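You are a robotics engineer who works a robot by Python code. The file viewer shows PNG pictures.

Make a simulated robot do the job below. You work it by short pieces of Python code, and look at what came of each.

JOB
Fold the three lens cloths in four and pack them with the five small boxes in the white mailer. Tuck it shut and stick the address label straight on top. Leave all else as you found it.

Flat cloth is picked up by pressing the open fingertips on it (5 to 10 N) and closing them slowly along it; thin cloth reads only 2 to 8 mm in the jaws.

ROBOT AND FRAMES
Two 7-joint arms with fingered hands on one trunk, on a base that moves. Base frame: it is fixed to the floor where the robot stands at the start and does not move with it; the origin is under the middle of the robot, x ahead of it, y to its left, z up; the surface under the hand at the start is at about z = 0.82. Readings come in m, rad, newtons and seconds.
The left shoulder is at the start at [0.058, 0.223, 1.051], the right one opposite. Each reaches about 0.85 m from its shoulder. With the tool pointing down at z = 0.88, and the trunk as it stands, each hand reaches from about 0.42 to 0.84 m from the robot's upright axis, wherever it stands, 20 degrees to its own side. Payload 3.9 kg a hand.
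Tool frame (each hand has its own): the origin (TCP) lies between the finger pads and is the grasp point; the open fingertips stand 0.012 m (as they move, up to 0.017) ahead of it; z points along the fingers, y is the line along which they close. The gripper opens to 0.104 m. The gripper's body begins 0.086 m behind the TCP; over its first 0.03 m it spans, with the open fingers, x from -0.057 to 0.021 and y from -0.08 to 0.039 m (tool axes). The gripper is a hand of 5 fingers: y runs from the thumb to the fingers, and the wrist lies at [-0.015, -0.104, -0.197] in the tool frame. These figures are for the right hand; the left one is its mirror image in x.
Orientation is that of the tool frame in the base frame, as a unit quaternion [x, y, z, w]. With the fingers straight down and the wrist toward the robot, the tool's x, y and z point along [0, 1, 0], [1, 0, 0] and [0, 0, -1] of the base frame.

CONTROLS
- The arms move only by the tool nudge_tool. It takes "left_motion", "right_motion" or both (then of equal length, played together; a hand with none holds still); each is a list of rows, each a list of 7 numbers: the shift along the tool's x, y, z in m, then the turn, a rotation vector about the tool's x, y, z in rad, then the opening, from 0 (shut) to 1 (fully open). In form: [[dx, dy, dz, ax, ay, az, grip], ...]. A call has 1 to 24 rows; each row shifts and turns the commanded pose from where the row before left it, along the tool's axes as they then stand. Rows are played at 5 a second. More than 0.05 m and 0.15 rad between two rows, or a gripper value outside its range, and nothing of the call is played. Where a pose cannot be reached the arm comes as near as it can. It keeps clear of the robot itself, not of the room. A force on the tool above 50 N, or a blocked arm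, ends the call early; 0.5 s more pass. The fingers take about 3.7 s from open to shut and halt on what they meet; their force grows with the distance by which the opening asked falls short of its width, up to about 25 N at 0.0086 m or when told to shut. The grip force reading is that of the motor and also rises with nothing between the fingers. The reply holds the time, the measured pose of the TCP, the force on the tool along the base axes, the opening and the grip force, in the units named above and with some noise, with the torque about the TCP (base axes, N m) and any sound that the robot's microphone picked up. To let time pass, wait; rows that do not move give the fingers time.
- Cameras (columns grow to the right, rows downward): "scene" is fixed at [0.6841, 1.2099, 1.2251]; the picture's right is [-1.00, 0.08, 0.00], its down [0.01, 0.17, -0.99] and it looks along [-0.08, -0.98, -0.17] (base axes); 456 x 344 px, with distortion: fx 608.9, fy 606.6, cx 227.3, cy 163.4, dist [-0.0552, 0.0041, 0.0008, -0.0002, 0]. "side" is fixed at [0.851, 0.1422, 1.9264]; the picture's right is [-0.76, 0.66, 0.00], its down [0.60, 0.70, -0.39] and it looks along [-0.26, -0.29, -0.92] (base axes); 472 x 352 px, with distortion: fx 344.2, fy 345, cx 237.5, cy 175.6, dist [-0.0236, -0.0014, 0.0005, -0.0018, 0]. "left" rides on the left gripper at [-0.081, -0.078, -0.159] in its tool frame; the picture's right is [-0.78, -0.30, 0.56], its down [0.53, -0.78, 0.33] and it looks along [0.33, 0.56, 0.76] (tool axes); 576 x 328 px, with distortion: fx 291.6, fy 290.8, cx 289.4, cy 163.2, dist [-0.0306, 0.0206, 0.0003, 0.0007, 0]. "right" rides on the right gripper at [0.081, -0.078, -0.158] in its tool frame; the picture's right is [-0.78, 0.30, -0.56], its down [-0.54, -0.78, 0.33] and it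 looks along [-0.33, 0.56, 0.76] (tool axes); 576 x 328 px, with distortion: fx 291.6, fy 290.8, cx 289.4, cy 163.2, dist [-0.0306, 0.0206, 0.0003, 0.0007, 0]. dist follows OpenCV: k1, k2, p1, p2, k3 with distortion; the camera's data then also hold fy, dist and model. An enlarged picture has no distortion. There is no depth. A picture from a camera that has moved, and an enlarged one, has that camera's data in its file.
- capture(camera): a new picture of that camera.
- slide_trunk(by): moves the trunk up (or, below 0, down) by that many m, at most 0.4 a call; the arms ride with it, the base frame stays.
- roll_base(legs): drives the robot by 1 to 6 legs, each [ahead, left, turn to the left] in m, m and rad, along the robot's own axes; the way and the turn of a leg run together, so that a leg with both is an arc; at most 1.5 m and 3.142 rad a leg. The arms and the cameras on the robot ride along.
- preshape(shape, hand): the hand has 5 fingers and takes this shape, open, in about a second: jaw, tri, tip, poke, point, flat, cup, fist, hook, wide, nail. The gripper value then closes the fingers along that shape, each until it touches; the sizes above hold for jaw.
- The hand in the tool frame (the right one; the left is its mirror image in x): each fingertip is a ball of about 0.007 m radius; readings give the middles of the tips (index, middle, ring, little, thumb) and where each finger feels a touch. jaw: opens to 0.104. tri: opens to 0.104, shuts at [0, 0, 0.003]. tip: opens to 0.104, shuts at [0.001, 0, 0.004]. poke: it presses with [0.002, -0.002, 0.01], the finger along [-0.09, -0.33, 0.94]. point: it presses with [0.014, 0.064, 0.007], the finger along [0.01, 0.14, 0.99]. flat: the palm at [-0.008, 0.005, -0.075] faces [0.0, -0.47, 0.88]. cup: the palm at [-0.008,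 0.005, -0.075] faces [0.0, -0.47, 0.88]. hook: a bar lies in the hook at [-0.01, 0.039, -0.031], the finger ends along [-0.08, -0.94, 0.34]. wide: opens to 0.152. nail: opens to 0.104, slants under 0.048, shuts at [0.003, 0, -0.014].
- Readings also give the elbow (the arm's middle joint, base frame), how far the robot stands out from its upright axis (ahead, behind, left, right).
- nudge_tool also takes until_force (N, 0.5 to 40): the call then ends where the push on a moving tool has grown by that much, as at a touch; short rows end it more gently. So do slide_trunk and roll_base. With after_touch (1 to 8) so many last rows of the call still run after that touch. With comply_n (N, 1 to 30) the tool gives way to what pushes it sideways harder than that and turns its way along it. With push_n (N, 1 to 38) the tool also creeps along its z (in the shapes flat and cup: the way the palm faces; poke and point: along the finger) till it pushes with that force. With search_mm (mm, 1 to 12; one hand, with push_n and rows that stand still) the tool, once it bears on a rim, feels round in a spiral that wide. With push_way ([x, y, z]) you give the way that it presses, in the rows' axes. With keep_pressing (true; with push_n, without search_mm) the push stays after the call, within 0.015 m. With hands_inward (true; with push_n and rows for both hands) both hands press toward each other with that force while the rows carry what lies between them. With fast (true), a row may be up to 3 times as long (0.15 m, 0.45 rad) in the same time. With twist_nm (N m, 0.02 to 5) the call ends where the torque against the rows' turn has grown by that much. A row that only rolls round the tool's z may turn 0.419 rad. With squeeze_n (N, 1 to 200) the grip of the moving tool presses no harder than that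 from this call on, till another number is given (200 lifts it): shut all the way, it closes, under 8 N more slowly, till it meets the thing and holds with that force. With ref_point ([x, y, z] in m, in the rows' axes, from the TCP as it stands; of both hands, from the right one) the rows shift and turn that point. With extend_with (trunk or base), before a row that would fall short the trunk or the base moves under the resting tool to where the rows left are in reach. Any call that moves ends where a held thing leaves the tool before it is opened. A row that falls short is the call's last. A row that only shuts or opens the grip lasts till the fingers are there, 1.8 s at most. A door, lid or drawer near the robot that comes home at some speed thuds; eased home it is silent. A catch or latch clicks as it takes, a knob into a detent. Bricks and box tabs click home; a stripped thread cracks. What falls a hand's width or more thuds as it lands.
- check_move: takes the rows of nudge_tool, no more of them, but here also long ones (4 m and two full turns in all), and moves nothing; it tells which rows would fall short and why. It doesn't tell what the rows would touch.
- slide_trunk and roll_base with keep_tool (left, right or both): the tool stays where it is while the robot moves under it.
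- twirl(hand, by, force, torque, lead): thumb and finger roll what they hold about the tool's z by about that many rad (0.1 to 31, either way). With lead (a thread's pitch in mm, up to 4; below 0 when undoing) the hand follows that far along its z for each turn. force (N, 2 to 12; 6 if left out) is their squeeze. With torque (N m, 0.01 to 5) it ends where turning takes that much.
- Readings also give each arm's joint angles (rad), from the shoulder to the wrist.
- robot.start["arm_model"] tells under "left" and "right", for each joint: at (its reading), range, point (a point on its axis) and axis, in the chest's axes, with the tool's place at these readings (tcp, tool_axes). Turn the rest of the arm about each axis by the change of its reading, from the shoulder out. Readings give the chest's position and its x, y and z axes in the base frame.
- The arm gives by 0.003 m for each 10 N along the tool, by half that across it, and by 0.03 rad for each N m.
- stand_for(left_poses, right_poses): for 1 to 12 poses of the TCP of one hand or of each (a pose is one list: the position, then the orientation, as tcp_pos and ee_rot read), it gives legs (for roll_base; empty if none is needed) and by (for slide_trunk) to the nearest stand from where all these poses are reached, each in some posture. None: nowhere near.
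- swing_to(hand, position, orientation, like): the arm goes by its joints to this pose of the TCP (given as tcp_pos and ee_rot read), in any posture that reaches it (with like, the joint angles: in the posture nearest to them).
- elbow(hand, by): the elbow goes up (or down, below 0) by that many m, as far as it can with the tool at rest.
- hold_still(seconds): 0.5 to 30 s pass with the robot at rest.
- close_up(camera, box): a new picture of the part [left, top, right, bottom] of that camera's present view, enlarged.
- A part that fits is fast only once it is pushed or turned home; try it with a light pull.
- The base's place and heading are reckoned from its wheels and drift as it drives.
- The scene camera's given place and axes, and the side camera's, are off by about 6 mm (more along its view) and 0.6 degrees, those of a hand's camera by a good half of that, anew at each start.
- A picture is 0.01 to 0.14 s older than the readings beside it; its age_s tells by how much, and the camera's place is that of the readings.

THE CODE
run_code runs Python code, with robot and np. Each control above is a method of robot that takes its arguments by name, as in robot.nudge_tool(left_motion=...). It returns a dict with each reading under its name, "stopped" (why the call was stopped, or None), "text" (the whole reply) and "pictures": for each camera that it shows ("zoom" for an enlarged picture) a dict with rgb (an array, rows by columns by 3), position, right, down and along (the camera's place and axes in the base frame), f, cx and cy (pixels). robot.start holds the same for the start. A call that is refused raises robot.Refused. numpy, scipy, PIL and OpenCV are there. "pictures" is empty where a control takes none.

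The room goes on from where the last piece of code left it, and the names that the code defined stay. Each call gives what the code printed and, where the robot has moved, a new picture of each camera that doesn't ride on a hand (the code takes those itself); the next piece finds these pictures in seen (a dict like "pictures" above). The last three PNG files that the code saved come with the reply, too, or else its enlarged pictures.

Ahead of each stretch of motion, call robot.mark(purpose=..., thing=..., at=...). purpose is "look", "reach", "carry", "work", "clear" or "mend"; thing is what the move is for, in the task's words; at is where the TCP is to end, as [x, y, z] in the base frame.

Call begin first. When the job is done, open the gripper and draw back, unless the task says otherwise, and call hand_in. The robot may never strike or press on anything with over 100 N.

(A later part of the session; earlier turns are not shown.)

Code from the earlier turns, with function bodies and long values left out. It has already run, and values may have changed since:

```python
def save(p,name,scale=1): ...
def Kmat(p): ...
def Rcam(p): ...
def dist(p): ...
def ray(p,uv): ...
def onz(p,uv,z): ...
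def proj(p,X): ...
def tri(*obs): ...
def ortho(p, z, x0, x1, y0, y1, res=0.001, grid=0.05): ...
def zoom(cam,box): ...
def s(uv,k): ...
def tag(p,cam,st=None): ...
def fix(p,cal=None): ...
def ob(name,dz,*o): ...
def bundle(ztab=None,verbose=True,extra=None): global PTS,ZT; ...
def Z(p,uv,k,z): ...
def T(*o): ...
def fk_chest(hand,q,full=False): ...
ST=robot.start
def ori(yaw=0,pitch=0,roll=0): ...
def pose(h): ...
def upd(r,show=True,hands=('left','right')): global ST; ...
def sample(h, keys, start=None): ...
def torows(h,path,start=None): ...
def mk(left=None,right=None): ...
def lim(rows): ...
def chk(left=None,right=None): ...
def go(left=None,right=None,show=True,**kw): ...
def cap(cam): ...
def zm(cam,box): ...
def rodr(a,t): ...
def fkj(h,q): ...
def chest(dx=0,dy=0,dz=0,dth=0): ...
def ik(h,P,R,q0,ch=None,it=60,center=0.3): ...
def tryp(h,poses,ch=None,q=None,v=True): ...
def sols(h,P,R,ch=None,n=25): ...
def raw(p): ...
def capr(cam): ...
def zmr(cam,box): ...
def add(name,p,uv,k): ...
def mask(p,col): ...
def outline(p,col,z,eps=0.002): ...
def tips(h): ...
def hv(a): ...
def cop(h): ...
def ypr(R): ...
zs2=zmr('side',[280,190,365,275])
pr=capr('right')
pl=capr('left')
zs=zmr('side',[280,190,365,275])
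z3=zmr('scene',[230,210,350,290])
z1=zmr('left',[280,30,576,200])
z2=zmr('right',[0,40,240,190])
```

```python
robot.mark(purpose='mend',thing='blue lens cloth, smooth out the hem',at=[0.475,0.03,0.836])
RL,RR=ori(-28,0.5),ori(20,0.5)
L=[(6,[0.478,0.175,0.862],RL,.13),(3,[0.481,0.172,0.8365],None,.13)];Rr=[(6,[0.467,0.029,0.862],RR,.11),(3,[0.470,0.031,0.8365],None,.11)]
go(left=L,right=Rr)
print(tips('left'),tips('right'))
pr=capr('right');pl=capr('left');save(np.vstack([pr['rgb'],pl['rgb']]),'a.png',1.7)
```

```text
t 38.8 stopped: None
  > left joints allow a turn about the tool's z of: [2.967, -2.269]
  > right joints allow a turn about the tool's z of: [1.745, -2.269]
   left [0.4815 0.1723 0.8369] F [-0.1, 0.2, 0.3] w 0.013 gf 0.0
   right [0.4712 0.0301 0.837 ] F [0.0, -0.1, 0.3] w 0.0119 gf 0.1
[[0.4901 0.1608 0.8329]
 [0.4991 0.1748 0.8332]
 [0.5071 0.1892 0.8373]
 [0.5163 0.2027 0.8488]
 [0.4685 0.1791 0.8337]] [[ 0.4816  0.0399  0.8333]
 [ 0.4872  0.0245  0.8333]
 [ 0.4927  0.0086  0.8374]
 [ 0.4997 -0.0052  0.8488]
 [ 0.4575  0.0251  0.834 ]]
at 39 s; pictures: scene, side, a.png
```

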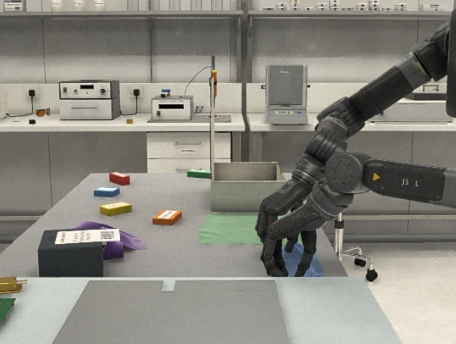

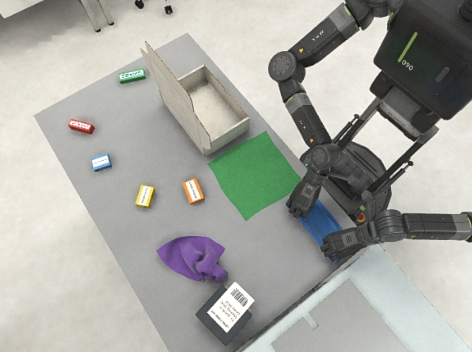

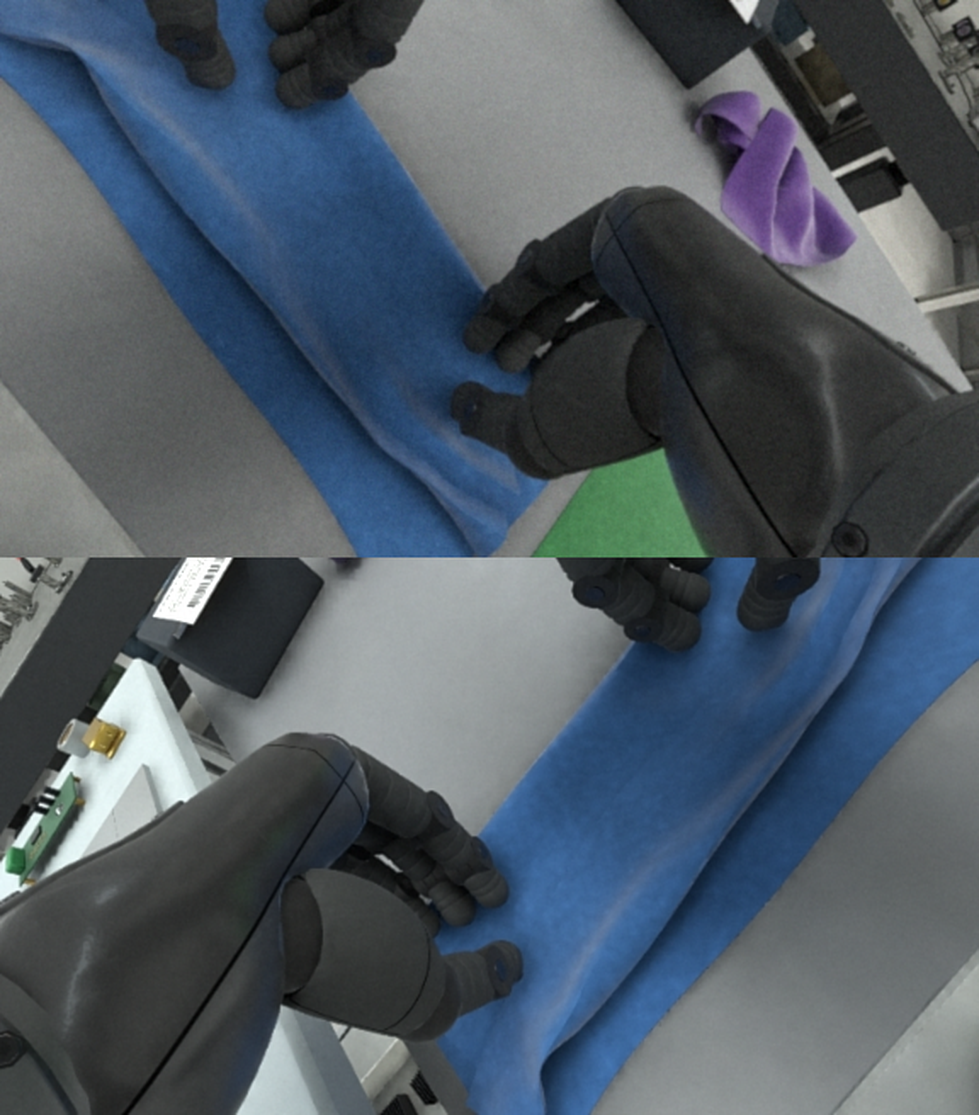

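```python
pL,_=pose('left');pR,_=pose('right')
go(left=[(1,pL+[0,0,-0.0015],None,.13),(12,pL+[0.001,0,-0.002],None,1.0)],right=[(1,pR+[0,0,-0.0015],None,.11),(12,pR+[0.0,0,-0.002],None,1.0)])
print(tips('left'),tips('right'))
pr=capr('right');pl=capr('left');save(np.vstack([pr['rgb'],pl['rgb']]),'a.png',1.7)
save(np.hstack([ortho(fix(pr),0.825,0.35,0.58,-0.06,0.27,res=0.0006,grid=0.02),ortho(fix(pl),0.825,0.35,0.58,-0.06,0.27,res=0.0006,grid=0.02)]),'b.png')
```

```text
t 44.9 stopped: None
  > left joints allow a turn about the tool's z of: [2.967, -2.269]
  > right joints allow a turn about the tool's z of: [1.745, -2.269]
   left [0.4818 0.1715 0.8353] F [-0.1, 0.0, -0.2] w 0.1019 gf 0.0
   right [0.4706 0.0307 0.8353] F [0.0, -0.2, 0.3] w 0.0981 gf 0.0
[[0.5303 0.1382 0.8328]
 [0.5399 0.1547 0.8317]
 [0.5469 0.1686 0.836 ]
 [0.5521 0.1827 0.855 ]
 [0.4293 0.1999 0.8323]] [[0.5223 0.0545 0.8336]
 [0.5303 0.0399 0.8317]
 [0.5371 0.0256 0.8359]
 [0.5396 0.0105 0.8554]
 [0.4133 0.0109 0.8333]]
at 45 s; pictures: scene, side, a.png, b.png
```

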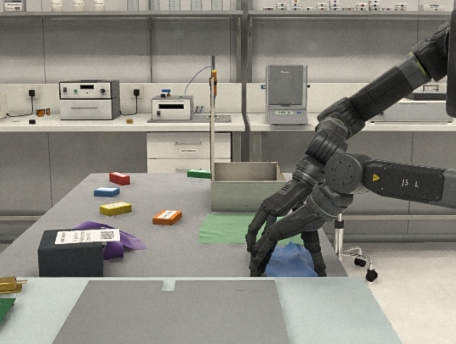

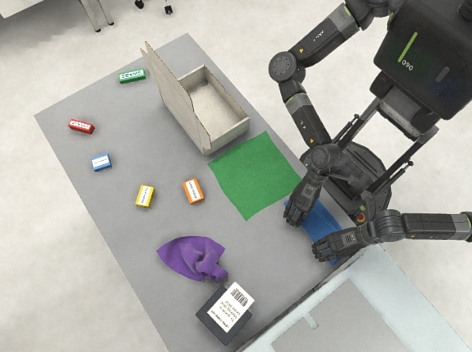

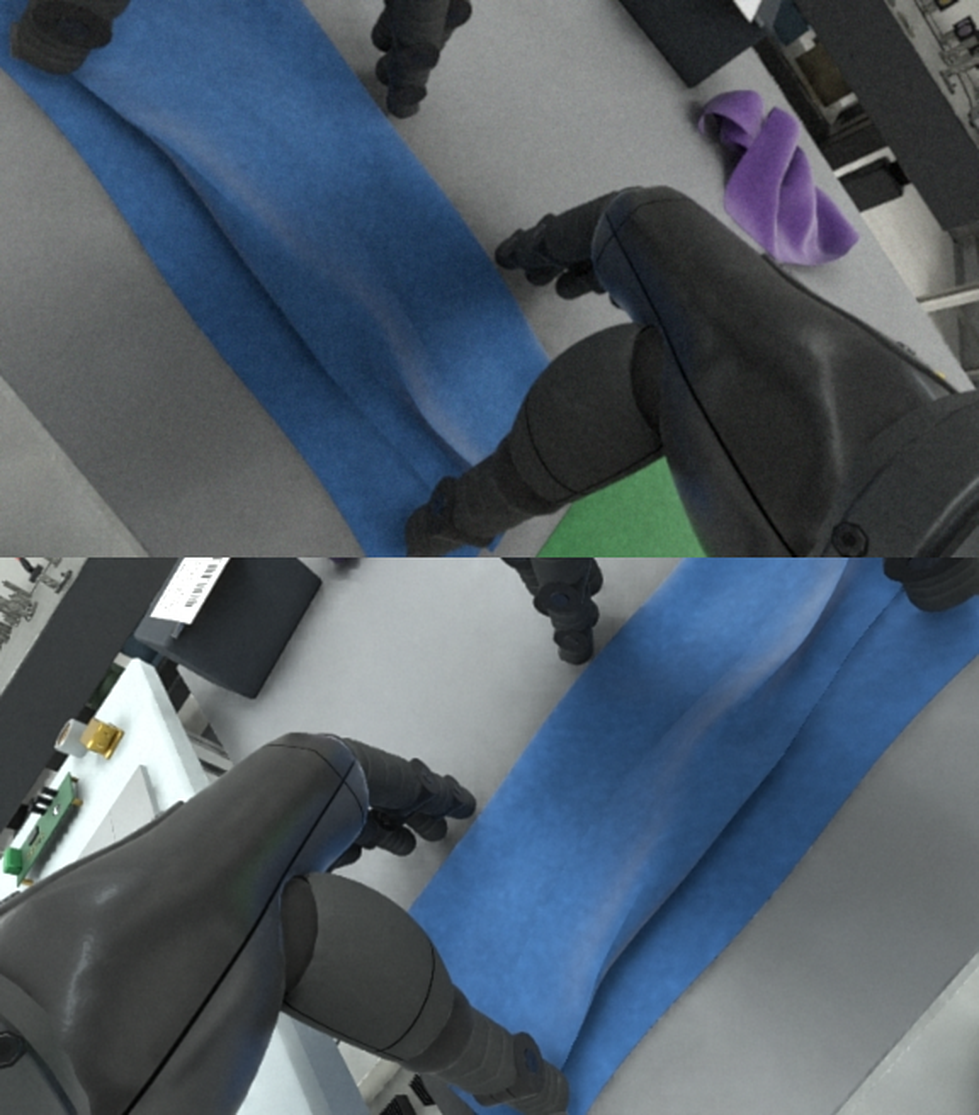

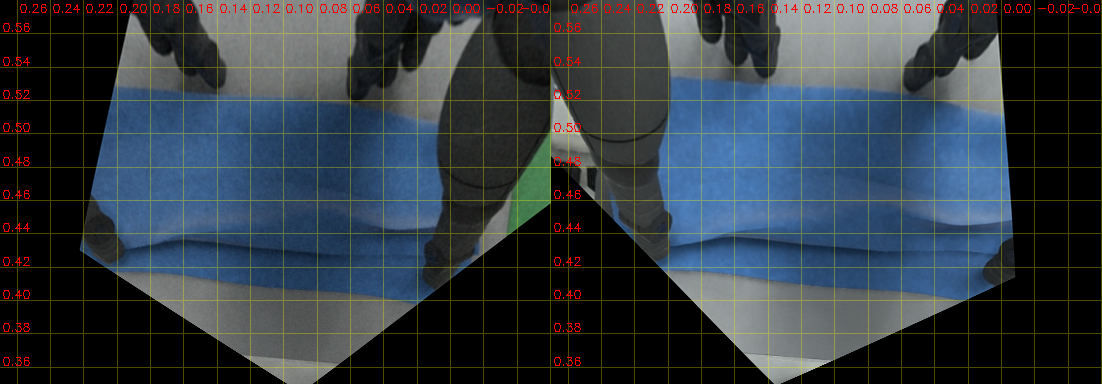

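```python
zs=zmr('side',[280,190,365,275]);save(zs,'a.png',2)
z1=zmr('left',[300,0,576,300]);save(z1,'b.png',1.8)
z2=zmr('right',[0,0,330,328]);save(z2,'c.png',1.8)
```

```text
at 45 s; pictures: a.png, b.png, c.png
```

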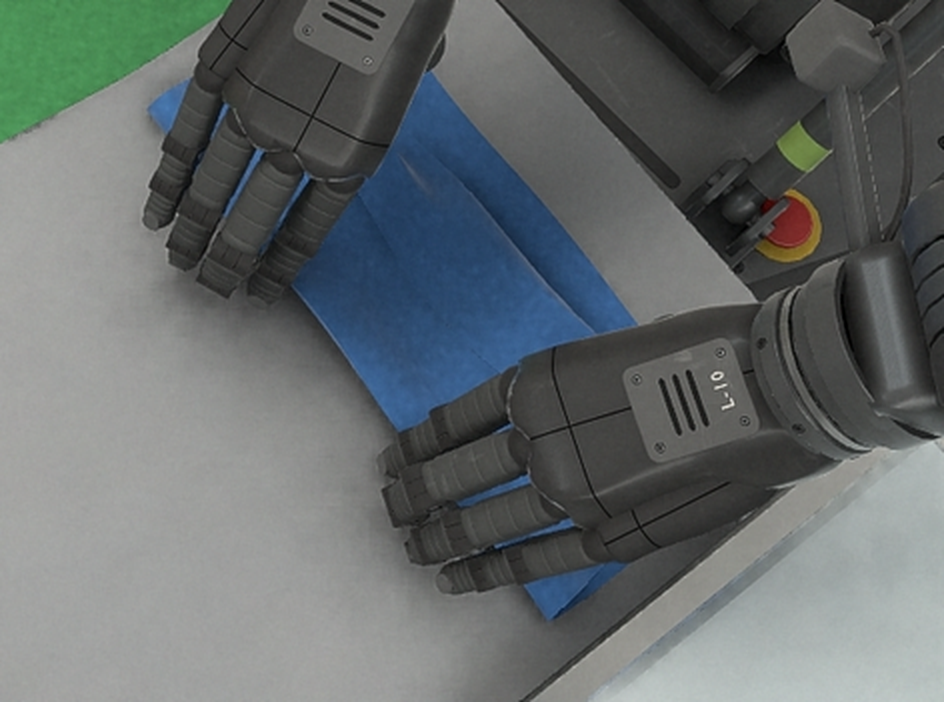

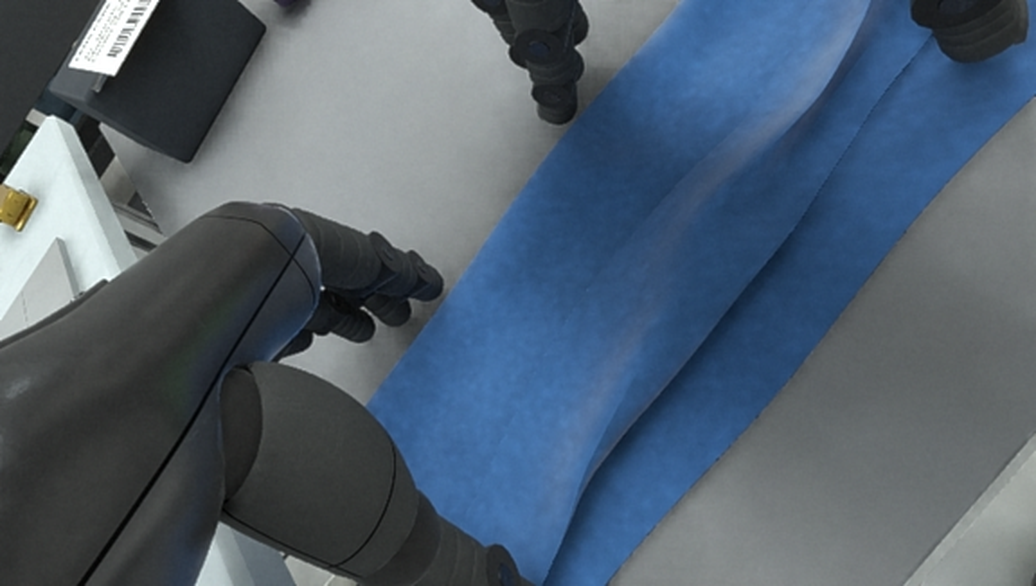

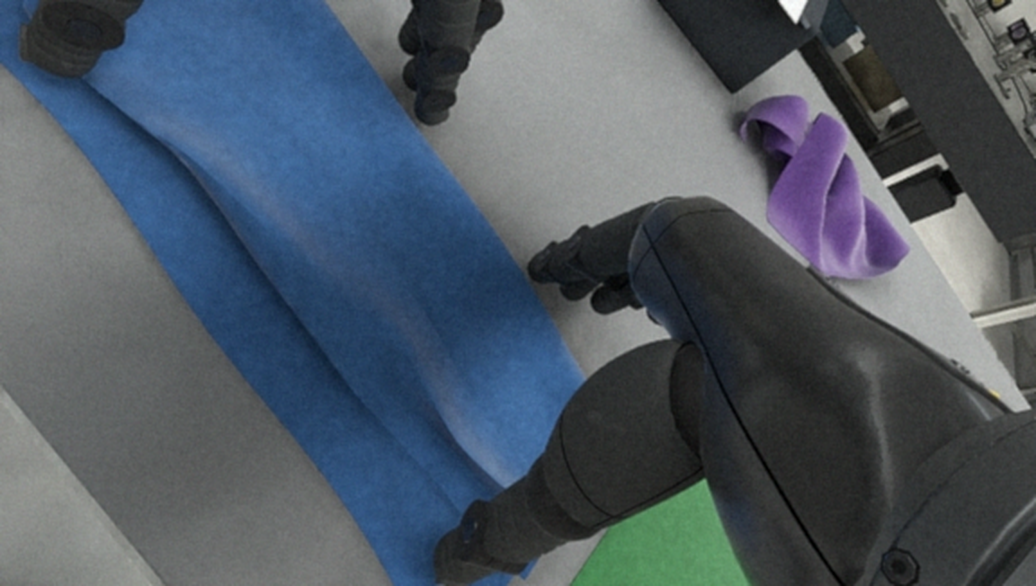

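```python
print([Z(zs,uv,2,0.826) for uv in [(360,200),(398,262),(468,347),(488,372)]])
print('main fold',[Z(zs,uv,2,0.828) for uv in [(148,108),(292,288),(398,430),(550,620)]])
robot.mark(purpose='mend',thing='blue lens cloth, draw out the hem',at=[0.478,0.03,0.834])
RL,RR=ori(-25,0.5),ori(17,0.5)
go(left=[(2,[0.482,0.173,0.856],None,.9),(7,[0.482,0.176,0.854],RL,.2),(3,[0.483,0.177,0.838],None,.2)],
   right=[(2,[0.471,0.03,0.856],None,.9),(7,[0.472,0.026,0.854],RR,.2),(3,[0.473,0.025,0.838],None,.2)],show=False)
go(left=[(5,None,None,.2)],right=[(5,None,None,.2)],push_n=10)
for h in('left','right'): print(tips(h),cop(h),ypr(pose(h)[1]),ST[h+'_fingertips'])
pr=capr('right');pl=capr('left');save(np.vstack([pr['rgb'],pl['rgb']]),'a.png',1.7)
```

```text
[array([0.4677, 0.0551, 0.826 ]), array([0.4744, 0.0832, 0.826 ]), array([0.478 , 0.1255, 0.826 ]), array([0.4792, 0.1376, 0.826 ])]
main fold [array([ 0.5065, -0.0286,  0.828 ]), array([0.5147, 0.0633, 0.828 ]), array([0.5232, 0.1307, 0.828 ]), array([0.5311, 0.2194, 0.828 ])]
t 49.4 stopped: None
  > left joints allow a turn about the tool's z of: [2.967, -2.269]
  > right joints allow a turn about the tool's z of: [1.571, -2.269]
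   left [0.484  0.1768 0.8328] F [0.1, 0.0, 9.1] w 0.02 gf 2.9
   right [0.4726 0.0254 0.8329] F [-0.7, -0.7, 8.5] w 0.0216 gf 0.1
   off target left [ 0.0009 -0.0005 -0.0051] 0.008
   off target right [ 0.      0.0005 -0.0048] 0.003
[[0.4937 0.1654 0.8301]
 [0.5029 0.1797 0.8299]
 [0.5069 0.1968 0.8324]
 [0.5148 0.2098 0.8457]
 [0.4728 0.1812 0.8322]] [-0.0007  0.0061  0.0121] [-25.07   0.73   0.08] [[-0.0062, 0.0136, 0.0029], [0.0106, 0.0159, 0.0031], [0.0278, 0.0123, 0.0006], [0.043, 0.0141, -0.0127], [-0.0008, -0.012, 0.0004]]
[[ 0.4871  0.037   0.8282]
 [ 0.4917  0.0201  0.8292]
 [ 0.4971  0.0038  0.8334]
 [ 0.504  -0.0103  0.8453]
 [ 0.4541  0.0198  0.8296]] [-0.0002 -0.0163  0.0119] [17.09  0.34  0.11] [[0.0068, 0.0172, 0.0048], [-0.0107, 0.0167, 0.0038], [-0.0278, 0.0171, -0.0005], [-0.0433, 0.0196, -0.0124], [0.0001, -0.0193, 0.0032]]
at 49 s; pictures: scene, side, a.png
```

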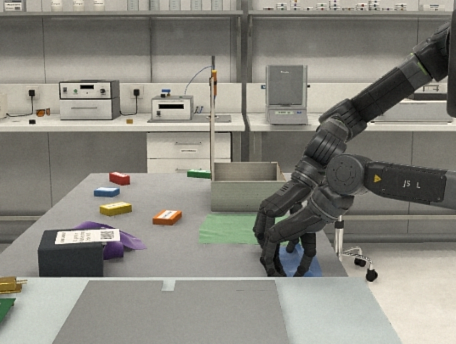

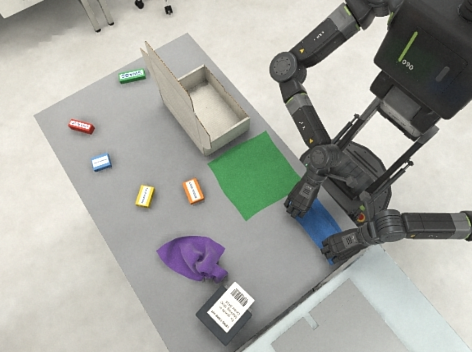

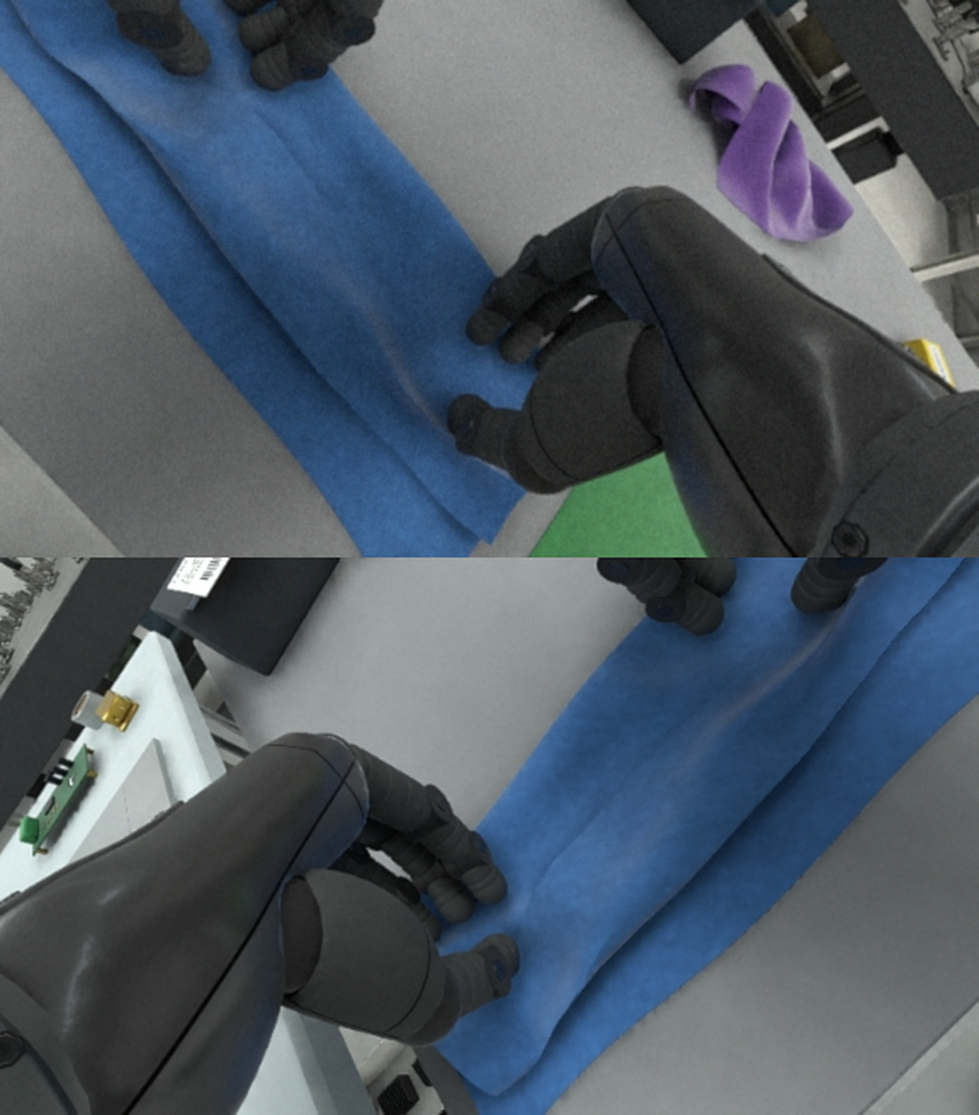

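```python
pL,_=pose('left');pR,_=pose('right')
go(left=[(6,pL-0.013*hv(-4),ori(-25,0.9),.6),(2,None,None,.6)],right=[(6,pR-0.013*hv(-4),ori(17,0.1),.6),(2,None,None,.6)],push_n=9)
for h in('left','right'): print(tips(h),cop(h),ypr(pose(h)[1]))
pr=capr('right');pl=capr('left');save(np.vstack([pr['rgb'],pl['rgb']]),'a.png',1.7)
save(np.hstack([ortho(fix(pr),0.823,0.33,0.58,-0.06,0.27,res=0.0006,grid=0.02),ortho(fix(pl),0.823,0.33,0.58,-0.06,0.27,res=0.0006,grid=0.02)]),'b.png')
zs=zmr('side',[280,190,365,275]);save(zs,'c.png',2)
```

```text
t 51.8 stopped: None
  > left_touch: [-, [0.0075, 0.021, 0.0098], -, -, -]
  > right_touch: [-, [-0.0089, 0.039, 0.012], -, -, -]
  > left joints allow a turn about the tool's z of: [3.142, -2.094]
  > right joints allow a turn about the tool's z of: [1.571, -2.269]
   left [0.4713 0.177  0.8312] F [1.2, -0.7, 6.3] w 0.0335 gf 5.5
   right [0.4594 0.0277 0.8319] F [-1.3, 0.8, 9.3] w 0.0657 gf 0.1
[[0.4857 0.164  0.8296]
 [0.4981 0.1767 0.8294]
 [0.5059 0.1917 0.8323]
 [0.5135 0.2049 0.8433]
 [0.4626 0.1786 0.8341]] [0.001  0.0177 0.0124] [-24.59   1.18  -0.08]
[[ 0.4938  0.0446  0.8277]
 [ 0.5002  0.0278  0.8279]
 [ 0.505   0.0117  0.8319]
 [ 0.511  -0.0011  0.8435]
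 [ 0.4174  0.0132  0.8301]] [-0.0003 -0.0209  0.0119] [17.09  0.18  0.14]
at 53 s; pictures: scene, side, a.png, b.png, c.png
```

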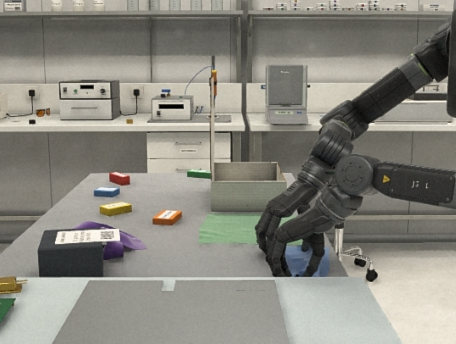

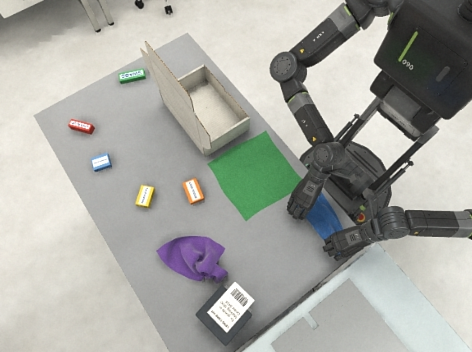

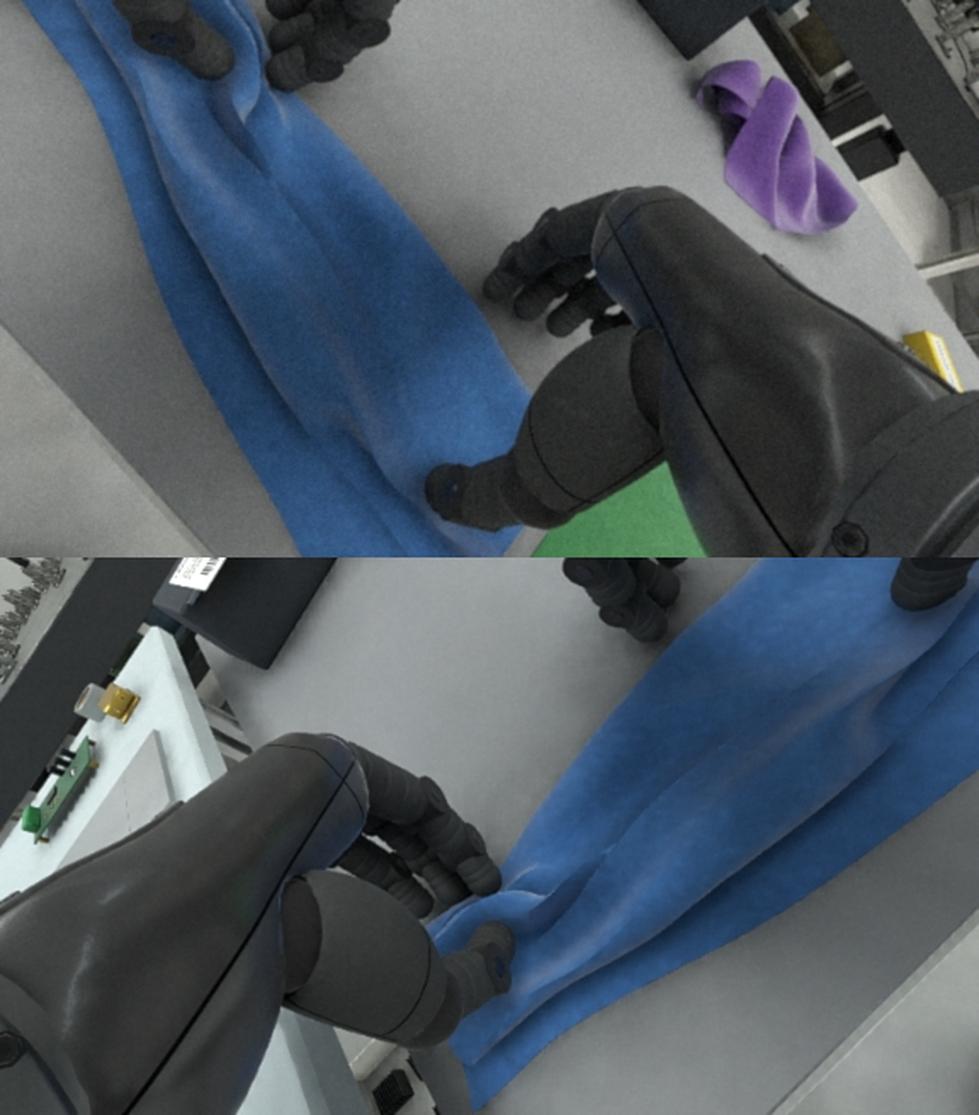

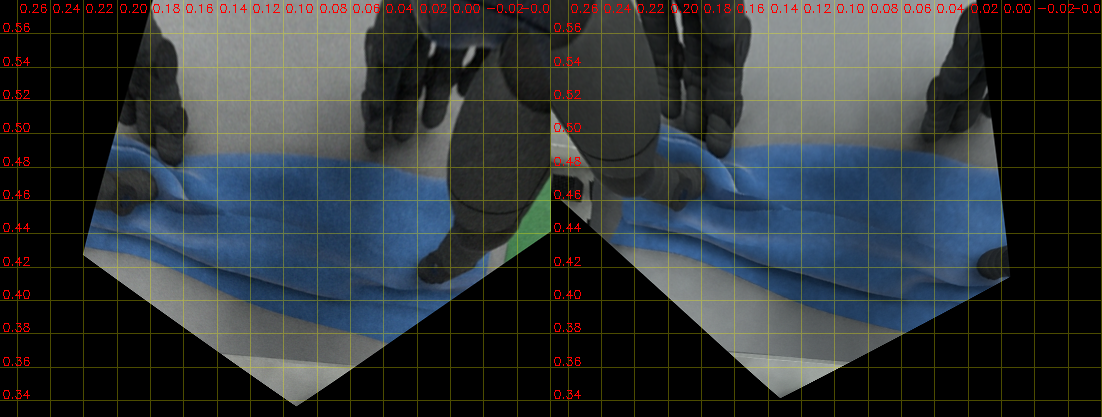

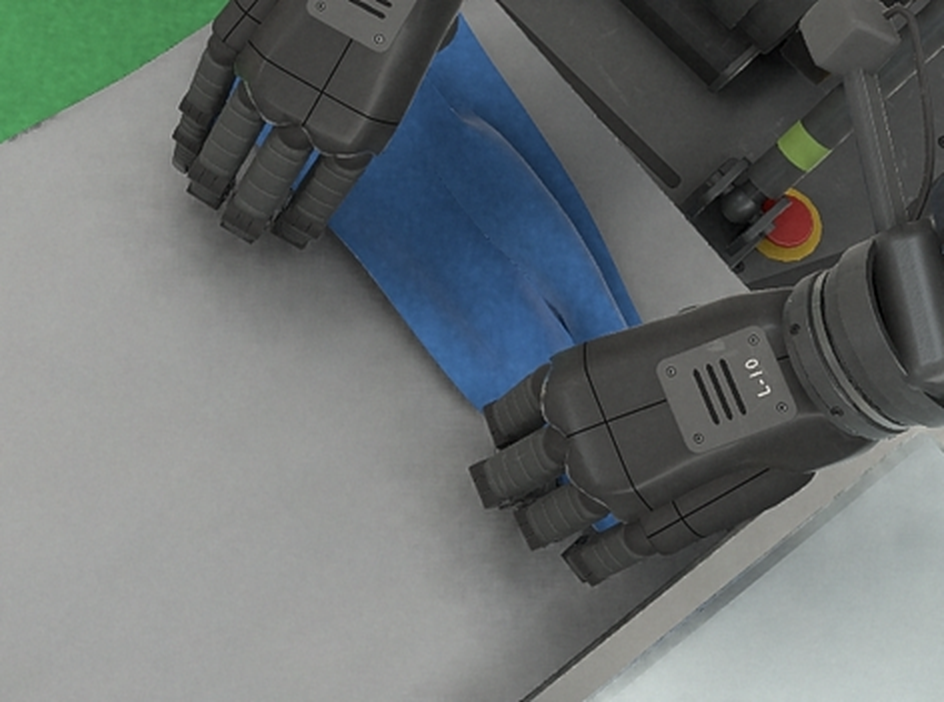

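```python
robot.mark(purpose='mend',thing='blue lens cloth, let go to take its edge anew',at=[0.41,0.02,0.89])
go(left=[(2,[0.471,0.177,0.852],None,.4),(5,[0.405,0.195,0.895],ori(-25,8),.35)],right=[(2,[0.459,0.028,0.853],None,.55),(5,[0.385,0.01,0.895],ori(17,8),.35)])
pr=capr('right');pl=capr('left');save(np.vstack([pr['rgb'],pl['rgb']]),'a.png',1.7)
zs=zmr('side',[280,190,365,275]);save(zs,'c.png',2)
save(ortho(fix(zs),0.824,0.33,0.56,-0.06,0.27,res=0.0003,grid=0.02),'b.png')
```

```text
t 54.7 stopped: None
  > left joints allow a turn about the tool's z of: [3.84, -1.745]
  > right joints allow a turn about the tool's z of: [1.047, -4.363]
   left [0.4039 0.1963 0.8918] F [0.2, 0.1, 0.2] w 0.0372 gf 0.1
   right [0.3853 0.0083 0.8895] F [0.1, -0.1, 0.1] w 0.0365 gf 0.1
   off target left [-0.0011  0.0013 -0.0032] 0.015
   off target right [ 0.0003 -0.0017 -0.0055] 0.004
at 55 s; pictures: scene, side, a.png, c.png, b.png
```

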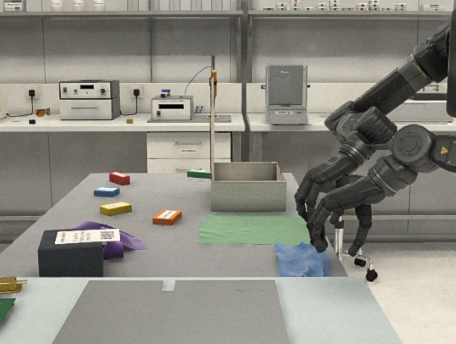

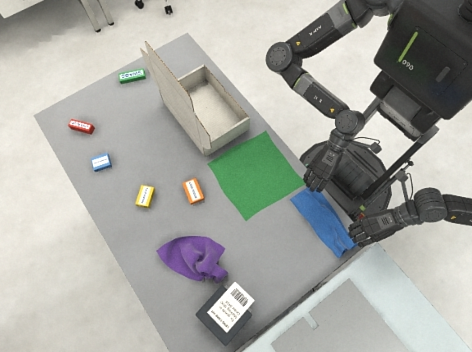

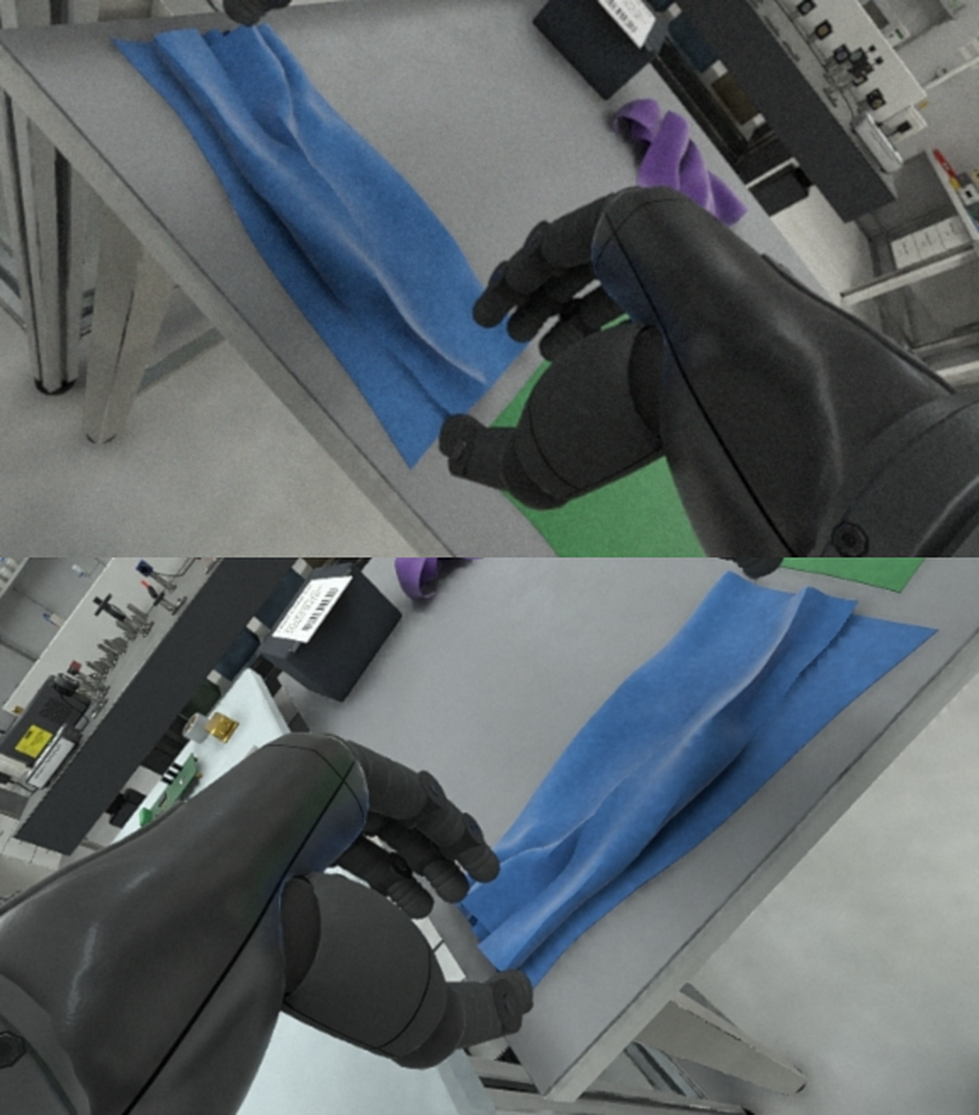

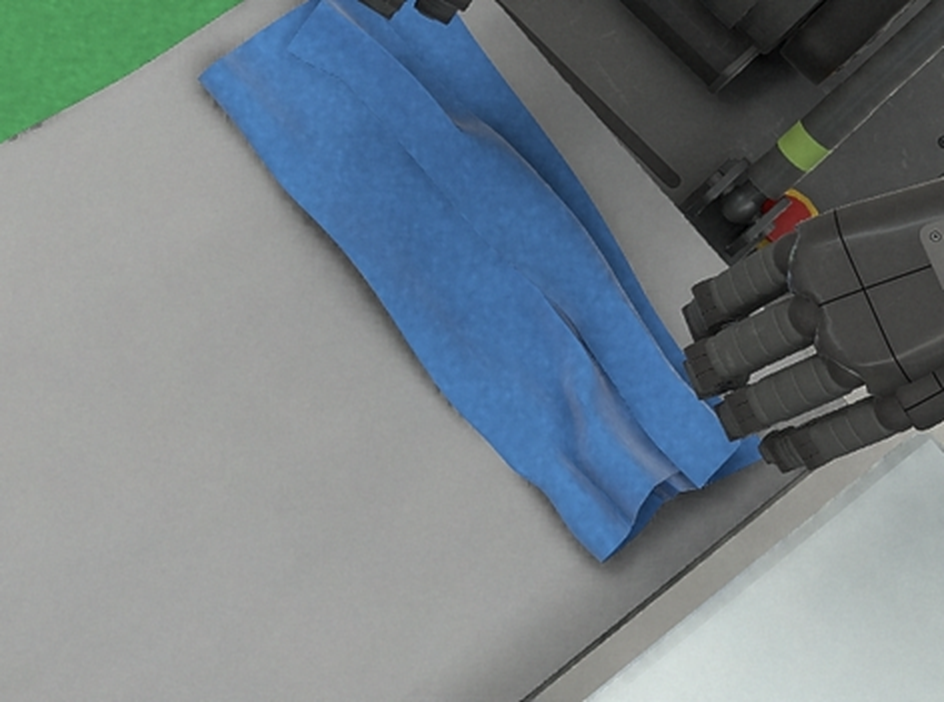

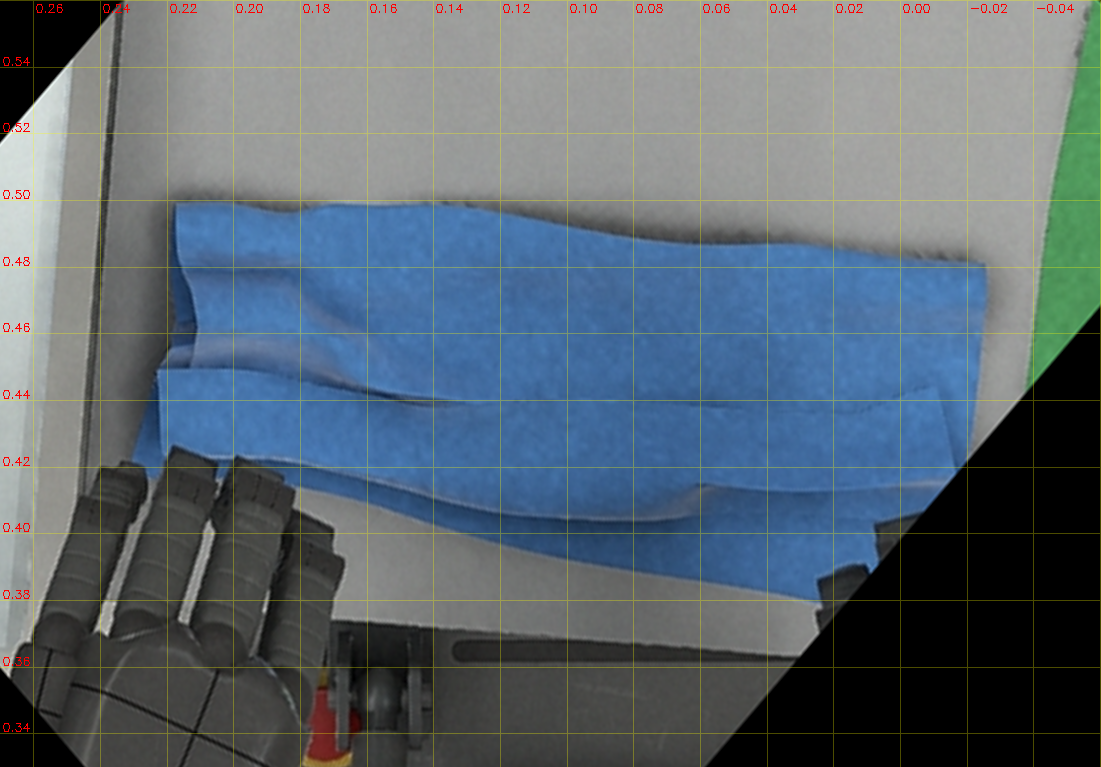

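```python
z1=zmr('left',[400,0,576,100]);save(z1,'a.png',1.8)
z2=zmr('right',[55,0,215,90]);save(z2,'b.png',1.8)
z3=zmr('left',[250,150,390,270]);z4=zmr('right',[200,170,340,290])
save(np.vstack([z3['rgb'],z4['rgb']]),'c.png',1.8)
```

```text
at 55 s; pictures: a.png, b.png, c.png
```

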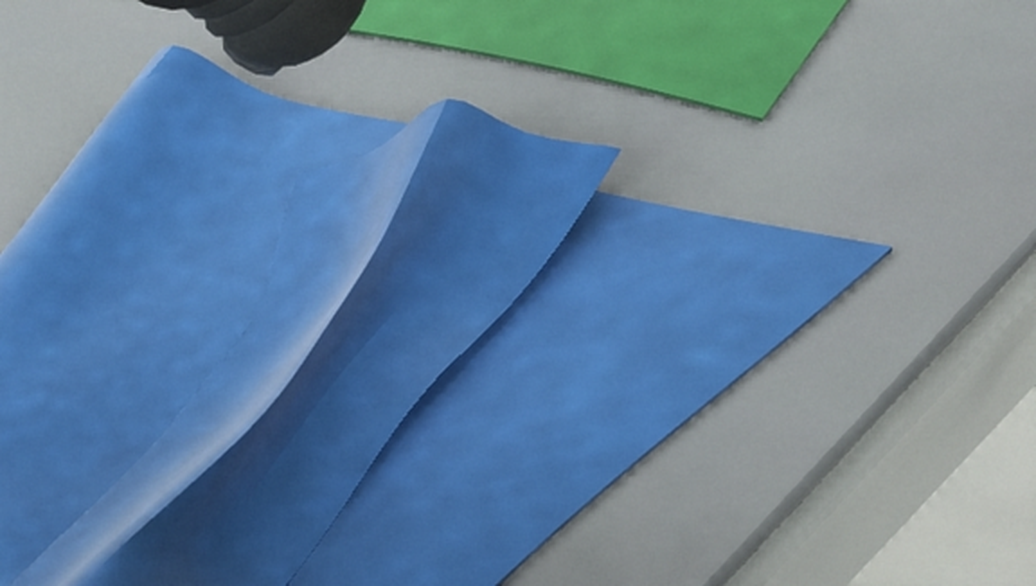

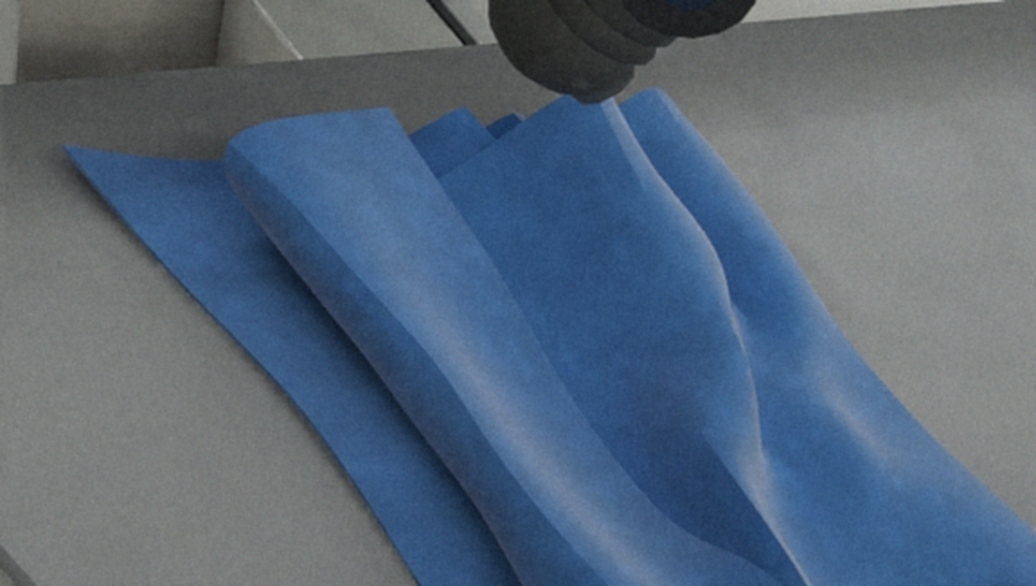

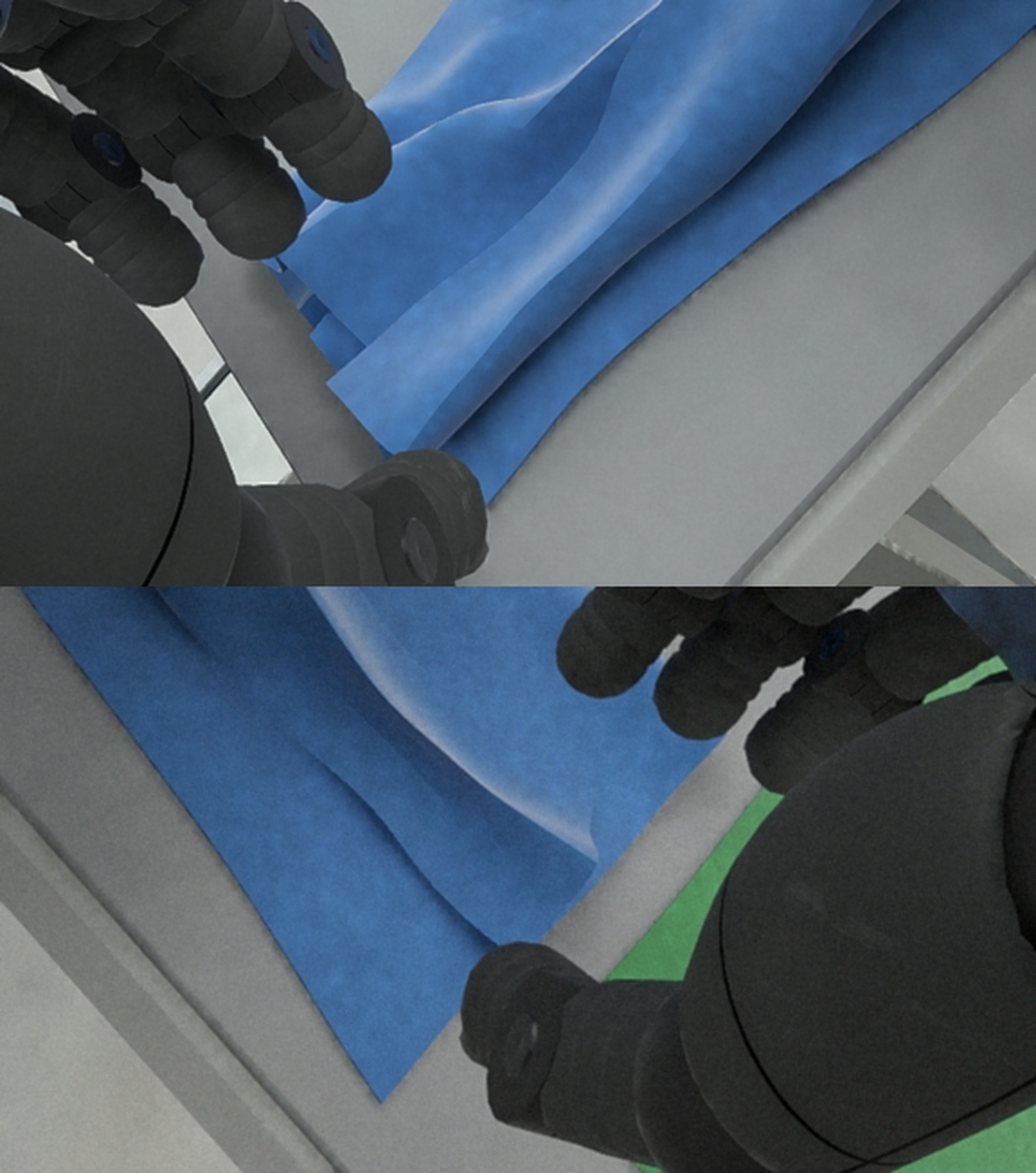

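```python
print('hem L corner',T((z2,(390,108),1.8),(z3,(327,384),1.8),(zs,(702,487),2)),T((z2,(390,108),1.8),(zs,(702,487),2)))
print('ridge R',T((z1,(448,99),1.8),(z4,(598,271),1.8)))
print('bot R',T((z1,(891,248),1.8),(z4,(384,516),1.8)),Z(z1,(891,248),1.8,0.821),Z(z4,(384,516),1.8,0.821))
print('bot L',Z(z2,(65,146),1.8,0.821),Z(z2,(65,146),1.8,0.823))
print('hem fold R',[Z(z1,uv,1.8,0.825) for uv in [(620,149),(430,385)]],Z(z4,(490,355),1.8,0.825))
print('roll L',[Z(z2,(228,152),1.8,z) for z in (0.825,0.83,0.835)],[Z(z3,(440,447),1.8,z) for z in (0.825,0.83,0.835)])
print('bot edge L',[Z(z3,uv,1.8,0.821) for uv in [(490,503),(590,375),(830,185)]])
print('table edge',[Z(z4,uv,1.8,0.82) for uv in [(0,200),(380,580)]])
```

```text
hem L corner (array([0.4515, 0.2235, 0.8318]), [0.0022, 0.0029, 0.001]) (array([0.451 , 0.2222, 0.8309]), [0.0007, 0.0007])
ridge R (array([ 0.4189, -0.0118,  0.841 ]), [0.0009, 0.0009])
bot R (array([ 0.366 , -0.009 ,  0.8257]), [0.0004, 0.0004]) [ 0.3684 -0.0131  0.821 ] [ 0.3677 -0.0104  0.821 ]
bot L [0.4165 0.2326 0.821 ] [0.4151 0.231  0.823 ]
hem fold R [array([ 0.4038, -0.0206,  0.825 ]), array([0.4045, 0.02  , 0.825 ])] [ 0.4002 -0.0087  0.825 ]
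roll L [array([0.4309, 0.2244, 0.825 ]), array([0.427 , 0.2205, 0.83  ]), array([0.4231, 0.2166, 0.835 ])] [array([0.4288, 0.22  , 0.825 ]), array([0.4253, 0.2188, 0.83  ]), array([0.4219, 0.2175, 0.835 ])]
bot edge L [array([0.4161, 0.2211, 0.821 ]), array([0.416 , 0.1924, 0.821 ]), array([0.4021, 0.1414, 0.821 ])]
table edge [array([0.3621, 0.068 , 0.82  ]), array([ 0.3602, -0.0161,  0.82  ])]
at 55 s; pictures: none, as the robot has not moved
```

```python
robot.mark(purpose='mend',thing='blue lens cloth, take the hem at both ends',at=[0.418,0.008,0.835])
RL,RR=ori(-18,0.5),ori(10,0.5)
go(left=[(4,[0.434,0.198,0.855],RL,.34),(3,[0.434,0.198,0.8335],None,.34)],right=[(4,[0.4175,0.008,0.856],RR,.24),(3,[0.4175,0.008,0.8352],None,.24)])
for h in('left','right'): print(tips(h))
z1=zmr('left',[230,150,370,290]);z2=zmr('right',[206,150,346,290]);save(np.hstack([z1['rgb'][:,100:480],z2['rgb'][:,100:480]]),'a.png',1.6)
z3=zmr('left',[400,0,576,100]);z4=zmr('right',[0,0,176,100]);save(np.vstack([z3['rgb'],z4['rgb']]),'b.png',1.4)
```

```text
t 56.5 stopped: None
  > left joints allow a turn about the tool's z of: [3.491, -1.92]
  > right joints allow a turn about the tool's z of: [1.047, -3.84]
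   left [0.4342 0.1977 0.8336] F [-0.2, 0.6, 1.7] w 0.0374 gf 0.0
   right [0.4177 0.0078 0.8348] F [0.2, 0.1, 0.2] w 0.026 gf 0.2
[[0.4564 0.1833 0.8297]
 [0.4619 0.1994 0.8304]
 [0.4668 0.2159 0.8337]
 [0.4741 0.2297 0.8473]
 [0.4095 0.206  0.8305]]
[[ 0.4373  0.0175  0.8319]
 [ 0.4394  0.0003  0.8306]
 [ 0.4417 -0.0173  0.8354]
 [ 0.4461 -0.031   0.8469]
 [ 0.3977  0.0042  0.8313]]
at 56 s; pictures: scene, side, a.png, b.png
```

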